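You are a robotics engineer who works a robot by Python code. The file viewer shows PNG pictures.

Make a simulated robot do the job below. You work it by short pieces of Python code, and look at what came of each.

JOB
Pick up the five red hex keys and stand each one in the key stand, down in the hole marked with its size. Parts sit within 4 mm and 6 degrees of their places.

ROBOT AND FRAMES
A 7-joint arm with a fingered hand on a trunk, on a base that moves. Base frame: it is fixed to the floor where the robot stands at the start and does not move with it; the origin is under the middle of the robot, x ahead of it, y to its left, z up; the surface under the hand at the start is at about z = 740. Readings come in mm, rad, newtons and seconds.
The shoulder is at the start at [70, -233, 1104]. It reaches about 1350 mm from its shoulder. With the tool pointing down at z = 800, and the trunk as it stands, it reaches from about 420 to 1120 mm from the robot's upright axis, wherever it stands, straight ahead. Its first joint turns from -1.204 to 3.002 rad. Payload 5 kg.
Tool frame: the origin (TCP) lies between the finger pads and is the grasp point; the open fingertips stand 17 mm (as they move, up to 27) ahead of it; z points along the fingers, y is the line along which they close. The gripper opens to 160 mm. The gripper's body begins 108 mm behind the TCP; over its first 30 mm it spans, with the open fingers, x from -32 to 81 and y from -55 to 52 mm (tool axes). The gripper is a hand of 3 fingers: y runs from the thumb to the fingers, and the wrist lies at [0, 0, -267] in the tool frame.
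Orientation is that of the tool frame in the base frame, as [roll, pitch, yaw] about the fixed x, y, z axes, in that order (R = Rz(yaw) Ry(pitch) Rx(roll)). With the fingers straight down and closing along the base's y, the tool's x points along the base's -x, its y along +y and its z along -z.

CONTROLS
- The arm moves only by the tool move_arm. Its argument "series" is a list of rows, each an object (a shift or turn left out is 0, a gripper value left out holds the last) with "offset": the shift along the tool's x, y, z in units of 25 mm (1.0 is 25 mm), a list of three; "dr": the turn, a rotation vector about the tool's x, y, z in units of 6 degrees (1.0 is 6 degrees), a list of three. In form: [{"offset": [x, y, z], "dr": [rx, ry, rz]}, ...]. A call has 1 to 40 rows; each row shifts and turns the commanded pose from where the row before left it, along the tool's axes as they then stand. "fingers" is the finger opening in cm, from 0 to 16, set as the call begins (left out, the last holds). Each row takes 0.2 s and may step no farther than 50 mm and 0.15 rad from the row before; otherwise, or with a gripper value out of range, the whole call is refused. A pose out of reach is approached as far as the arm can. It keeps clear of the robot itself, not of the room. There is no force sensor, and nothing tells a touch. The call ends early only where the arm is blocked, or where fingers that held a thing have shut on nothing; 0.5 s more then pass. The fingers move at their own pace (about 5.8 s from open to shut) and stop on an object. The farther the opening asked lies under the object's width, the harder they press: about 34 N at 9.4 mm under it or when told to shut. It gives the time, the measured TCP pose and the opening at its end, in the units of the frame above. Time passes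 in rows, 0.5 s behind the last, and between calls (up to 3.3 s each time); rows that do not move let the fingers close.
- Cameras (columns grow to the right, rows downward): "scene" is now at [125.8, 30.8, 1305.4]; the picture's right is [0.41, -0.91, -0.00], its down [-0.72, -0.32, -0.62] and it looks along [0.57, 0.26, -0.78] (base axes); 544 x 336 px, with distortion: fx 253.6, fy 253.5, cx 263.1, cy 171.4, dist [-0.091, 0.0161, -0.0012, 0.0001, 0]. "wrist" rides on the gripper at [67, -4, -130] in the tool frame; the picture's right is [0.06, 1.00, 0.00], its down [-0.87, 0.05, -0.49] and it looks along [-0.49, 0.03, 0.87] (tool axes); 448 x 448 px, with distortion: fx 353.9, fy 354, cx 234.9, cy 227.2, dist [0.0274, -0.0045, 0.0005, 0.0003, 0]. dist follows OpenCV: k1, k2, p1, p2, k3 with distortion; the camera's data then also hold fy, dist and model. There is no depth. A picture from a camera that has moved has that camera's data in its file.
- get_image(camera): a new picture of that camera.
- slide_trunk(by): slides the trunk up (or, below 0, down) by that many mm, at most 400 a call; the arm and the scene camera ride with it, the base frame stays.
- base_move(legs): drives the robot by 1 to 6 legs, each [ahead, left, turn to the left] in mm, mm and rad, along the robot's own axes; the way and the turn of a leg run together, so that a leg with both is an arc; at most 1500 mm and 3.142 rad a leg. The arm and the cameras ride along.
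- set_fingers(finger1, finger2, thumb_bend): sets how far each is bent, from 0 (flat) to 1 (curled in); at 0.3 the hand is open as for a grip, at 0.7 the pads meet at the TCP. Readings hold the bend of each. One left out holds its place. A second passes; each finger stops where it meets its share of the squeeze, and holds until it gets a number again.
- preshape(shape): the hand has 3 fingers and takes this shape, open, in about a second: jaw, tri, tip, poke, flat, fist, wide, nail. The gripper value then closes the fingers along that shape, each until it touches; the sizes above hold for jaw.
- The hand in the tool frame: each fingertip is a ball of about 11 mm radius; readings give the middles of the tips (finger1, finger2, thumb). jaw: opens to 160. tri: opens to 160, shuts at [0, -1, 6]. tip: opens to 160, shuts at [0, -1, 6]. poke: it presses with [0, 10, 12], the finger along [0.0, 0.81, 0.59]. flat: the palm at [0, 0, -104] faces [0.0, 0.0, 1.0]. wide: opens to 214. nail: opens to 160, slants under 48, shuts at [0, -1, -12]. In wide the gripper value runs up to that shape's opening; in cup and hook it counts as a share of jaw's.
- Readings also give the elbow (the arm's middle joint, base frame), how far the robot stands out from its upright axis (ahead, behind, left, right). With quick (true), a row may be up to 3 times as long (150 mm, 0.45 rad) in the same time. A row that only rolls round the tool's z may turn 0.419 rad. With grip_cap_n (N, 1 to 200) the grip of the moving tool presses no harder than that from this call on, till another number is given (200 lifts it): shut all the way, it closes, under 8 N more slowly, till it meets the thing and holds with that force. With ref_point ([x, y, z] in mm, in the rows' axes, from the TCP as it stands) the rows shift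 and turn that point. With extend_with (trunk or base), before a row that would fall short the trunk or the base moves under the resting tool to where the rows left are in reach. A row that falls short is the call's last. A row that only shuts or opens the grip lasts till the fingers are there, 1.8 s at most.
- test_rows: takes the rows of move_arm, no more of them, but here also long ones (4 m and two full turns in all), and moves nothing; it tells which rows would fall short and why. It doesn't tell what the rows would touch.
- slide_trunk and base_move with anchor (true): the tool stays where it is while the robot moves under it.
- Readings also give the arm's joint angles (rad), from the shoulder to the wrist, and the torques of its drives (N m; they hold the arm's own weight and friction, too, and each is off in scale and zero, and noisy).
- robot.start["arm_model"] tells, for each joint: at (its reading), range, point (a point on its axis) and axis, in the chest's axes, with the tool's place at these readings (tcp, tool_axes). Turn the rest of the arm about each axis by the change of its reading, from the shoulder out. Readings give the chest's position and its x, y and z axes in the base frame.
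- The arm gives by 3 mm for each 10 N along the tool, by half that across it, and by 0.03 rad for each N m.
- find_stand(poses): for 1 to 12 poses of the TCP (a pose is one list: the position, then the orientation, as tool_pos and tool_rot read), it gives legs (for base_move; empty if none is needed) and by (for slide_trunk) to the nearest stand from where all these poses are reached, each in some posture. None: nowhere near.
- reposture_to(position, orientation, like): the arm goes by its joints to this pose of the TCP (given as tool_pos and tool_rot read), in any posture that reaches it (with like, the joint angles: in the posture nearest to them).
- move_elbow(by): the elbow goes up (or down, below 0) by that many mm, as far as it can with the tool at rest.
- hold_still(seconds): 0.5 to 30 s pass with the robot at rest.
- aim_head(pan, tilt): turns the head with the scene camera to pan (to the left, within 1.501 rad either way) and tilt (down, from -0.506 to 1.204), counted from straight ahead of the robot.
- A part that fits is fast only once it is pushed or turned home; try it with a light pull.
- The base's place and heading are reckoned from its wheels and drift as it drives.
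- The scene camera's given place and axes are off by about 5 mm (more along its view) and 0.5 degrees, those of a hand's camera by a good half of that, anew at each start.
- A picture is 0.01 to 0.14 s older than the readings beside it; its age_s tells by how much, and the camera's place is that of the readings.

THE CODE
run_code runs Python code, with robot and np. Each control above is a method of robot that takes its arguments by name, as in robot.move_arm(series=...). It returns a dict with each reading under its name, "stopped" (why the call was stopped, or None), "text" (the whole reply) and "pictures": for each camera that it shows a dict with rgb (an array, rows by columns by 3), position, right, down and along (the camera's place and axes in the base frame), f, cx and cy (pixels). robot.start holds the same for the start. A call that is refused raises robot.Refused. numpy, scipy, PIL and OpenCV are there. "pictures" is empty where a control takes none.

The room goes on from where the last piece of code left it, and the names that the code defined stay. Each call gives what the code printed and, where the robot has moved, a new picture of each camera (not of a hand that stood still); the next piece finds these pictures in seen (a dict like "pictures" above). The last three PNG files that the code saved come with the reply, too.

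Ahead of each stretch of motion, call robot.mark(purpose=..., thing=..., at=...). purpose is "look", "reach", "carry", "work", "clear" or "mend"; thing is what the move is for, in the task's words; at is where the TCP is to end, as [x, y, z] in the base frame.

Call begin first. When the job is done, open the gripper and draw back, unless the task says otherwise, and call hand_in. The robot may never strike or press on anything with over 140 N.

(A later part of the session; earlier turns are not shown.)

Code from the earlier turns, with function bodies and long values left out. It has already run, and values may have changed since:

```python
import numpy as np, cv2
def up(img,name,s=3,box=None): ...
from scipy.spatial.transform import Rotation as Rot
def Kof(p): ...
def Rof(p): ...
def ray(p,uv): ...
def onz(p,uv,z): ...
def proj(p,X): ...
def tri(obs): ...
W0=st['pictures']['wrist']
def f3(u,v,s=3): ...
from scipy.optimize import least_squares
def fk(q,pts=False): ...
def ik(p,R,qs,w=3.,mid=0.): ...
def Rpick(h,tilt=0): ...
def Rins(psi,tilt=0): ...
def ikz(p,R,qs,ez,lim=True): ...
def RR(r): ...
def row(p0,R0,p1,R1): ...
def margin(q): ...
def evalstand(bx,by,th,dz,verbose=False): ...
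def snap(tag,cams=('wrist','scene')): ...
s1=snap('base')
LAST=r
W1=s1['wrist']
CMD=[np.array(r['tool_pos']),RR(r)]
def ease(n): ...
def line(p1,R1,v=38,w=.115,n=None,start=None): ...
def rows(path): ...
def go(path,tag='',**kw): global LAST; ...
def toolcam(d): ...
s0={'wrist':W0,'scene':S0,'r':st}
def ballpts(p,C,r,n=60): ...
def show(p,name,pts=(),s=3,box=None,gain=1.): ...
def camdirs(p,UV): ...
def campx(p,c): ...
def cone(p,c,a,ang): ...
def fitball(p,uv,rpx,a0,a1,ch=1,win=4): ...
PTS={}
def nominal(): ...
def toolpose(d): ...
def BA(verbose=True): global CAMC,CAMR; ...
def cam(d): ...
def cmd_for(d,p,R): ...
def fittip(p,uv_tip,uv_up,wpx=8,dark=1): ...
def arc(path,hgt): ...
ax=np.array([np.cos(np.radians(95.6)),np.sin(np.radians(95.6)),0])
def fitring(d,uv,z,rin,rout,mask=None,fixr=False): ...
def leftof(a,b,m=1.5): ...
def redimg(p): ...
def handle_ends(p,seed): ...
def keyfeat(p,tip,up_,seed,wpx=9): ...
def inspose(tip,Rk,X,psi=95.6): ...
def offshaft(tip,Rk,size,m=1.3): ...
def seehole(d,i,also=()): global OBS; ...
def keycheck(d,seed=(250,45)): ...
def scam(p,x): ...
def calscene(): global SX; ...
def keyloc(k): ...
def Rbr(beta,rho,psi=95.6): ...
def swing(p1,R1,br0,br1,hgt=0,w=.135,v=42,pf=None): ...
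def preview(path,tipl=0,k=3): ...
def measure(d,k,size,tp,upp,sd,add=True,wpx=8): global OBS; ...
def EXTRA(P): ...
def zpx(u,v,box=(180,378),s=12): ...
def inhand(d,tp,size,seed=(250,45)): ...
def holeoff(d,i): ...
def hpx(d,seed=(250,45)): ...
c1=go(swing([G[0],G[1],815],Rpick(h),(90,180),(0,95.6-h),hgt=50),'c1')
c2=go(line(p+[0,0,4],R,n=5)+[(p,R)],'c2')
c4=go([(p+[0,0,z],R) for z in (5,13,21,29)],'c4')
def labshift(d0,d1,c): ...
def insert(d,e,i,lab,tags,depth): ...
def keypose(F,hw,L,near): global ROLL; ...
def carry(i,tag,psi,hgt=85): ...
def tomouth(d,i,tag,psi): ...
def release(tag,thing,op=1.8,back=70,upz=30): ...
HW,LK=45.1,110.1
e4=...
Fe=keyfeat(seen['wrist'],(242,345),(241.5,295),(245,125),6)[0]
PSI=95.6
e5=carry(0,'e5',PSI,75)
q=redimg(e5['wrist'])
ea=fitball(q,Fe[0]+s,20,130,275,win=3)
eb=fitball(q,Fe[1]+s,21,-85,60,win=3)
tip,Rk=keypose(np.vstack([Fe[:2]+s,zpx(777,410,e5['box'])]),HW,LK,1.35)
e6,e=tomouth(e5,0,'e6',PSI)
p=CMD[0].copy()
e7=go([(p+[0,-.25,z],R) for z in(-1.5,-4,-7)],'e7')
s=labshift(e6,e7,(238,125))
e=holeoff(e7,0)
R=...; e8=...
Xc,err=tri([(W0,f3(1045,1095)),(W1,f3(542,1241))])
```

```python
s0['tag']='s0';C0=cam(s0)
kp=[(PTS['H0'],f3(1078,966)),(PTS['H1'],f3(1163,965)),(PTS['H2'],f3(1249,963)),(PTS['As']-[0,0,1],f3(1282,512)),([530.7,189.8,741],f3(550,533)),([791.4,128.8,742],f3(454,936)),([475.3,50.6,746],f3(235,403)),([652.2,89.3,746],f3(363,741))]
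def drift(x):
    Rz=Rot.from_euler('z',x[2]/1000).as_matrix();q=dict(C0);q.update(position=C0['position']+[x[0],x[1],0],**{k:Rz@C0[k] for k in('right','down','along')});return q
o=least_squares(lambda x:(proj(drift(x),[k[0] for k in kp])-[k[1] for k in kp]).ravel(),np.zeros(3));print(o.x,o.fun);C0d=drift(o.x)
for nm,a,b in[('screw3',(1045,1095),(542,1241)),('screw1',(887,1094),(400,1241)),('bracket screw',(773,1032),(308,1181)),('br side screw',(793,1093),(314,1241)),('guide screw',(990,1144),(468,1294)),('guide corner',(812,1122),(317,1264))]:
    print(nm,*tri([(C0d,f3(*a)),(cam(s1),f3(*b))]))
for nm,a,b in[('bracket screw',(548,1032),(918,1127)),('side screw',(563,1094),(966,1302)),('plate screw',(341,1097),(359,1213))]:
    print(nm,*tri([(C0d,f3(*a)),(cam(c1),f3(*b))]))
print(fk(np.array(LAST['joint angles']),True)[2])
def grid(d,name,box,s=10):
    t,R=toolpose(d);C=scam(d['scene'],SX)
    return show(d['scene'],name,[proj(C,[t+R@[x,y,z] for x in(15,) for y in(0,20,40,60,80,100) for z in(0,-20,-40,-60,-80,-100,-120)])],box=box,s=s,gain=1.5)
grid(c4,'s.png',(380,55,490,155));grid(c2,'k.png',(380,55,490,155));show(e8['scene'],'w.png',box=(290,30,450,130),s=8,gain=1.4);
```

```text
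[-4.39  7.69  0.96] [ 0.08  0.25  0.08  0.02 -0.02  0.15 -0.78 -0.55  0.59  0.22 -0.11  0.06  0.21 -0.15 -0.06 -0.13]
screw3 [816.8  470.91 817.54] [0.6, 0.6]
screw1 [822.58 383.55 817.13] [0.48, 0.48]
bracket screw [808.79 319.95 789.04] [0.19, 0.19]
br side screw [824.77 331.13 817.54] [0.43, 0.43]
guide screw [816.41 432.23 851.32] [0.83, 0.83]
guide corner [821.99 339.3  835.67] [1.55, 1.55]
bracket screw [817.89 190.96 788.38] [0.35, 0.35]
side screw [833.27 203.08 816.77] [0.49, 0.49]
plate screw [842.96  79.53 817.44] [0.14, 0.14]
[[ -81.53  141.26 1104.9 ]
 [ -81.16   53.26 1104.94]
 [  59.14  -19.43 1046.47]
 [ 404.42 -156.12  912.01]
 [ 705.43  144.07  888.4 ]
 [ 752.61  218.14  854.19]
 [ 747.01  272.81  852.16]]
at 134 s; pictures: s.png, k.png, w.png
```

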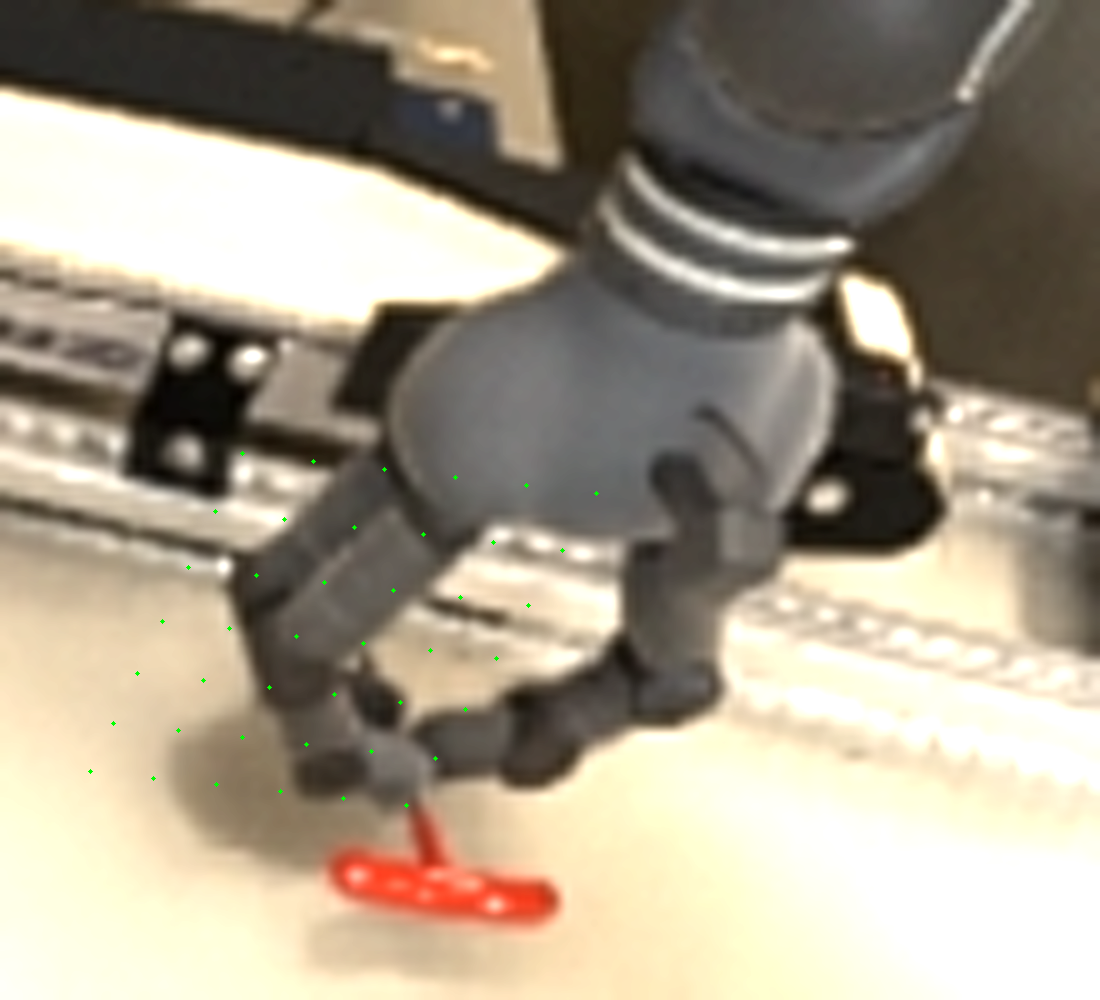

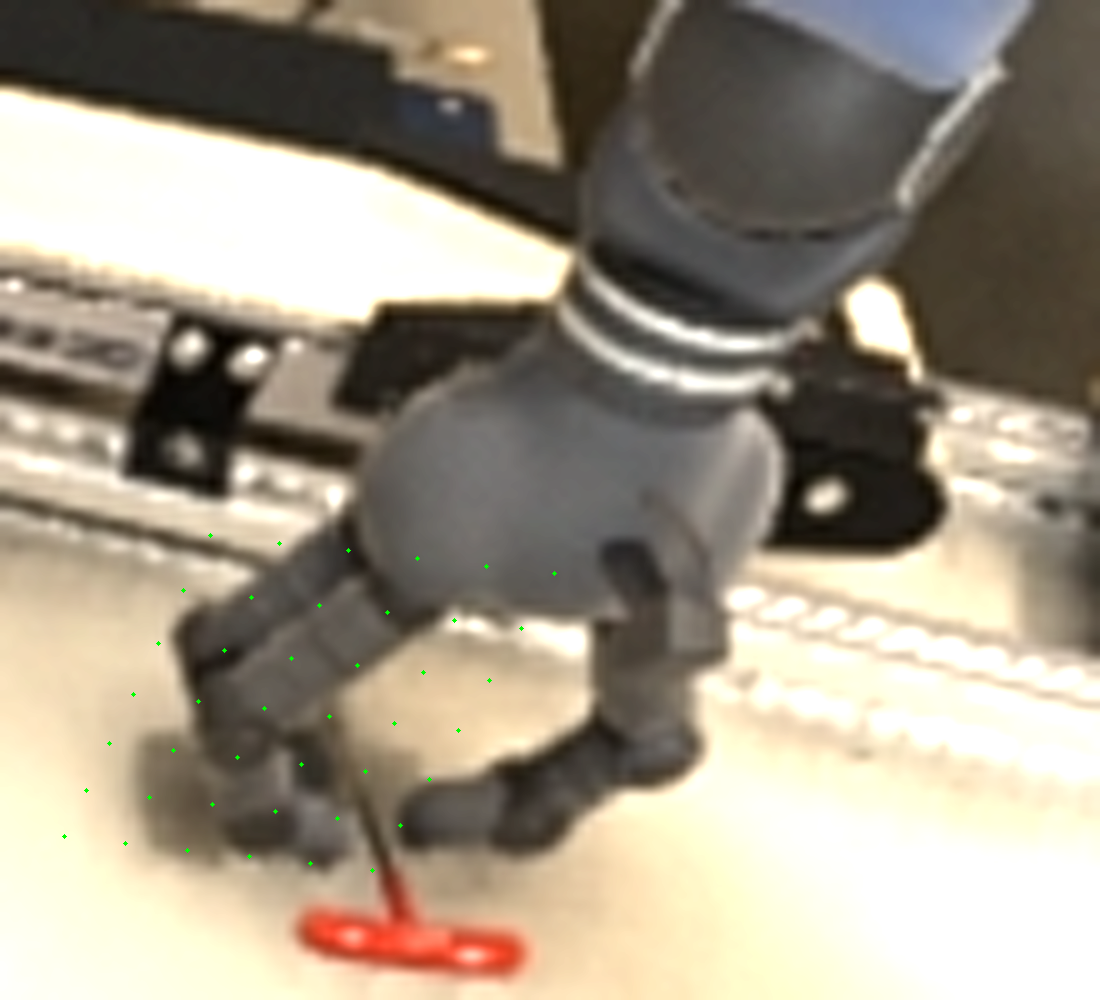

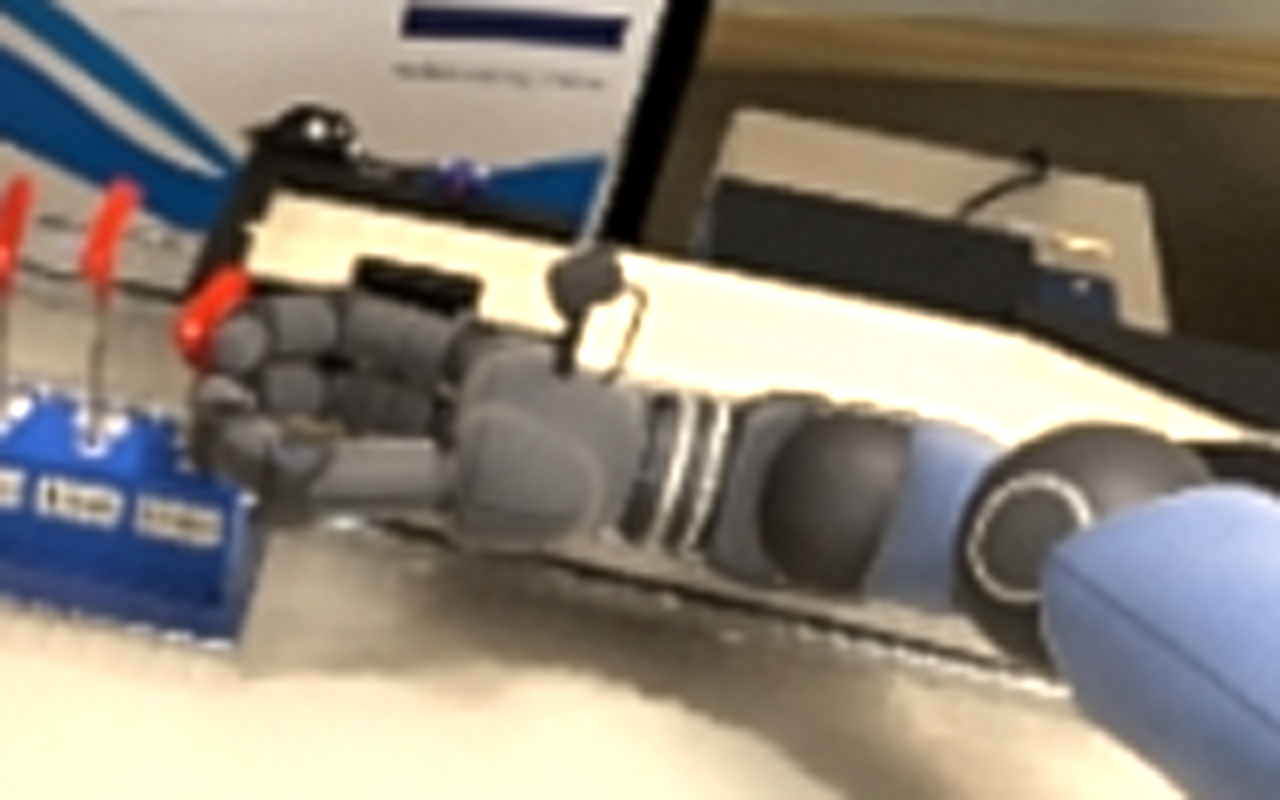

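```python
robot.mark(purpose='clear',thing='2.5 mm red hex key',at=[650,340,950])
p0=CMD[0].copy();R0=CMD[1].copy();piv=p0+R0@(tip+Rk[:,0]*40)
def turned(a,fw=0):
    Rz=Rot.from_euler('z',a,degrees=True).as_matrix();R=Rz@R0;f=R[:,2]*[1,1,0];return piv+Rz@(p0-piv)+f*fw+[0,0,1],R
pa=[turned(a) for a in(-3,-7,-11)];pb=[turned(a,f) for a,f in((-15,0),(-20,0),(-24,1),(-27,2),(-29,3),(-30,3.5),(-30,4),(-30,4),(-30,4))]
tr=robot.test_rows(series=rows(pa+pb))['text'];print(tr);preview(pa+pb,0,3)
if tr.startswith('every'):
    e9=go(pa,'e9')
    e10=go(pb,'e10',fingers=5.6)
    C=cam(e10);show(e10['wrist'],'w.png',[proj(C,PTS['H0']+[0,0,110.1-53])],gain=1.2)
```

```text
every row is in reach
fingertips at the last pose, as now bent (base frame): [[739.0, 468.0, 853.0], [736.0, 468.0, 823.0], [721.0, 475.0, 840.0]]
[732. 479. 837.] tip [732. 475. 837.] cam [745. 352. 926.] [ 1.15  0.46 -1.32  1.37 -0.35  0.67  2.7 ] 0.0 el [ 397. -164.  902.] wr [744. 212. 847.]
[733. 478. 837.] tip [733. 474. 837.] cam [720. 352. 926.] [ 1.07  0.51 -1.27  1.53 -0.26  0.39  2.74] 0.0 el [ 370. -190.  873.] wr [690. 215. 847.]
[735. 480. 837.] tip [734. 476. 837.] cam [696. 359. 926.] [ 1.01  0.53 -1.24  1.66 -0.16  0.1   2.74] 0.0 el [ 350. -200.  847.] wr [638. 232. 847.]
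[736. 481. 837.] tip [735. 478. 837.] cam [691. 363. 926.] [ 0.99  0.53 -1.24  1.68 -0.13  0.03  2.74] 0.0 el [ 347. -199.  841.] wr [626. 239. 847.]
[736. 481. 837.] tip [735. 478. 837.] cam [691. 363. 926.] [ 0.99  0.53 -1.24  1.68 -0.13  0.03  2.74] 0.0 el [ 347. -199.  841.] wr [626. 239. 847.]
e9 t 135.3 stopped None pos [732.7, 478.1, 838.1] err [-0.31 -0.36  1.3 ] rot err deg [-0.09  0.19  0.18] w 0.0
   q [1.11, 0.506, -1.292, 1.503, -0.281, 0.466, 2.745] elbow [381.2, -188.1, 884.6] tips [[14.0, 8.6, -11.4], [-14.5, 7.5, -12.1], [0.0, -10.2, -12.9]] chest [-145.7, 281.4, 1103.0] tau [53.04, 3.36, 24.94, 6.91, 2.92, 0.35, -0.3]
e10 t 137.1 stopped None pos [734.7, 483.4, 838.7] err [-1.68  1.93  1.9 ] rot err deg [-0.04  0.15  0.21] w 53.6
   q [1.004, 0.532, -1.244, 1.698, -0.134, 0.017, 2.744] elbow [349.2, -198.4, 843.2] tips [[14.9, 37.8, -6.4], [-15.0, 37.3, -6.3], [0.2, -38.2, -8.7]] chest [-146.1, 281.7, 1103.5] tau [47.6, 7.3, 22.27, 8.58, 2.61, 0.48, -0.49]
at 137 s; pictures: scene, wrist, w.png
```

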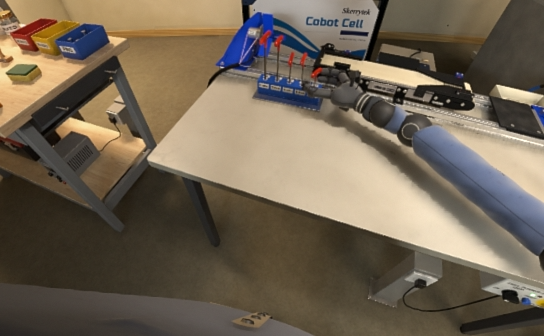

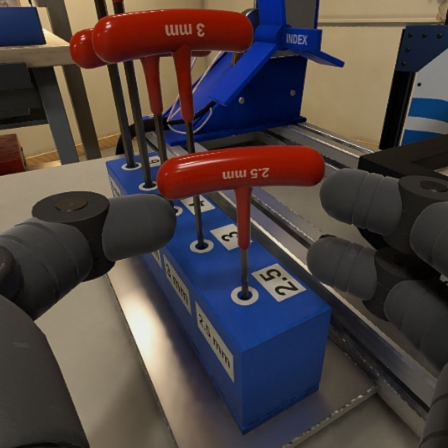

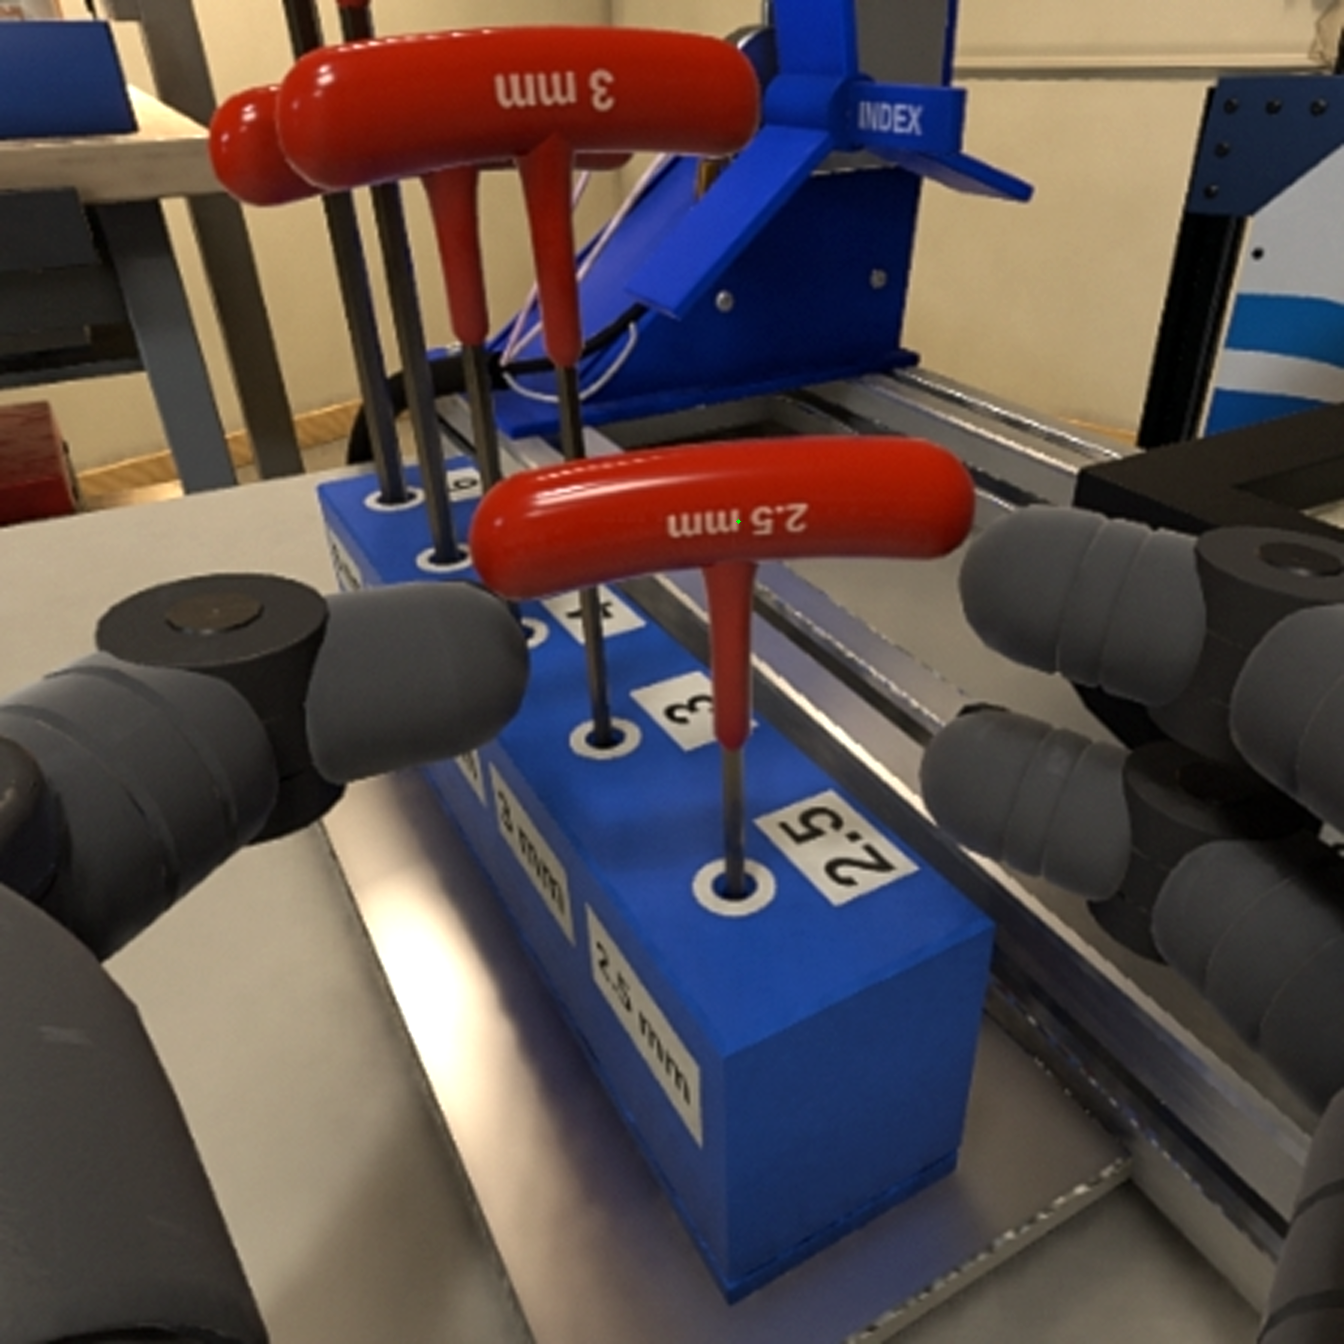

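```python
p=CMD[0].copy();R=CMD[1].copy();f=R[:,2]*[1,1,0];f/=np.linalg.norm(f)
path=[(p-f*b+[0,0,z],R) for b,z in((6,0),(20,1),(40,7),(62,22),(84,44),(102,66),(114,82),(120,90))]
robot.mark(purpose='clear',thing='red hex keys in the key stand',at=[float(v) for v in path[-1][0]])
e11=go(path,'e11');C=cam(e11)
Ls=[110.1,150.3,144.8,195.2,200]
show(e11['wrist'],'w.png',[proj(C,[PTS['H%d'%i]+[0,0,z] for z in(0,Ls[i]-53-31.5,Ls[i]-53)]) for i in range(5)],gain=1.2,box=(110,20,340,400),s=4)
show(e11['scene'],'s.png',box=(235,10,355,120),s=9);
```

```text
e11 t 139.1 stopped None pos [685.3, 373.5, 927.9] err [-1.56  1.34  1.1 ] rot err deg [-0.09  0.04  0.04] w 53.6
   q [1.04, 0.756, -1.173, 1.929, -0.199, 0.005, 2.873] elbow [302.7, -306.6, 895.0] tips [[14.9, 37.8, -6.4], [-15.0, 37.3, -6.3], [0.2, -38.2, -8.7]] chest [-147.4, 281.7, 1104.8] tau [43.45, 11.81, 23.7, 6.11, 3.04, 0.55, -0.25]
at 139 s; pictures: scene, wrist, w.png, s.png
```

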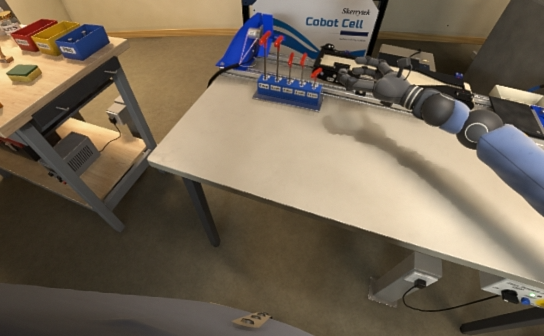

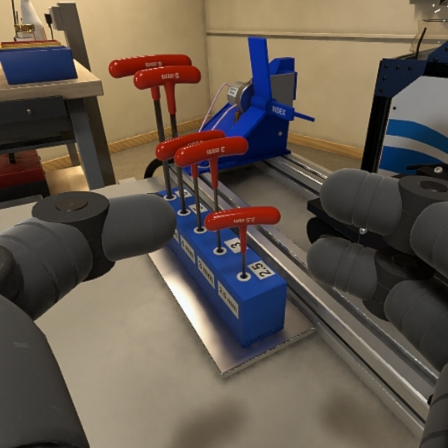

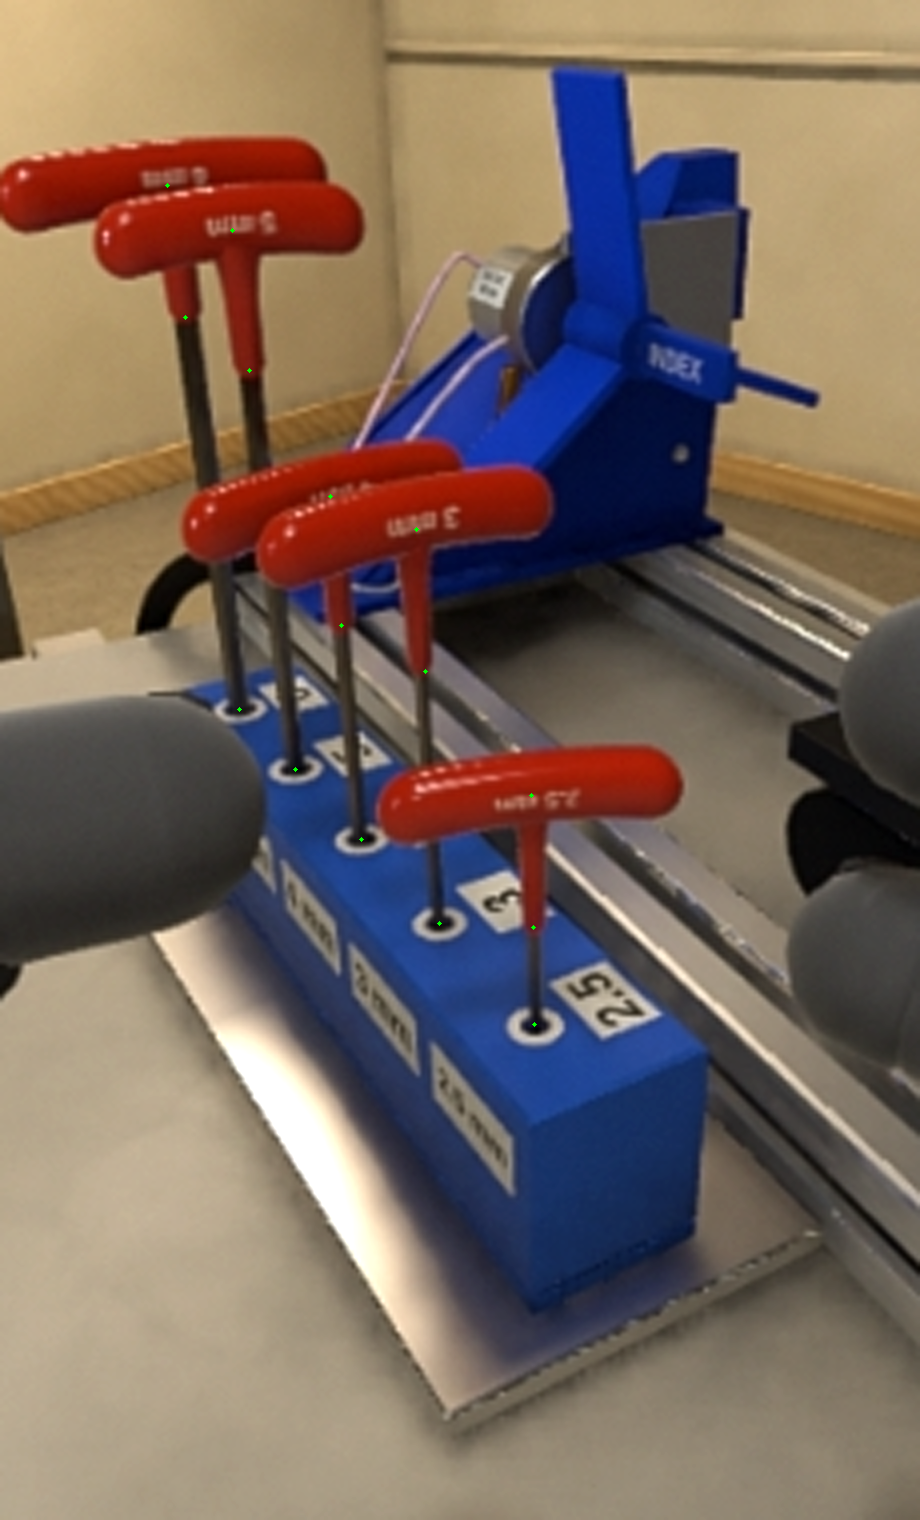

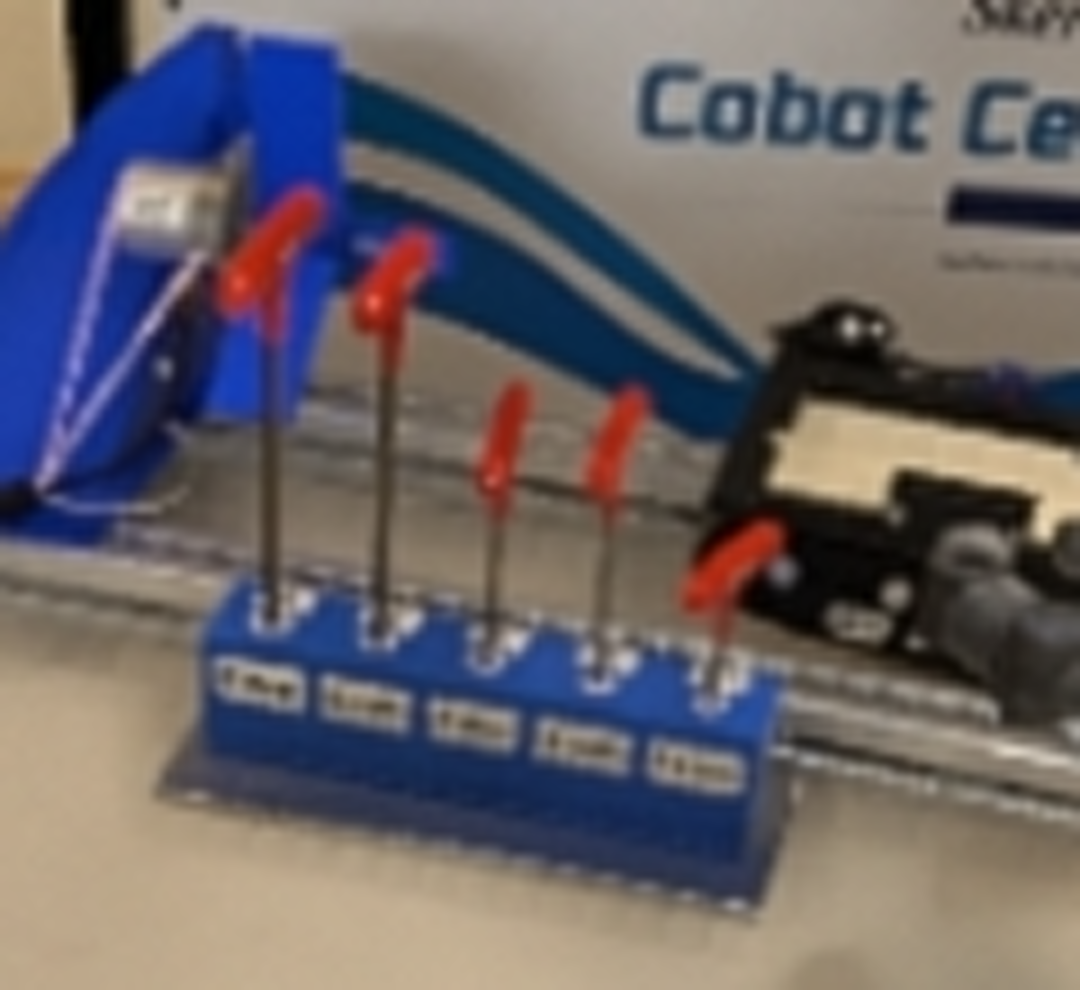

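Request:
hand_in()

```text
Handed in.
```

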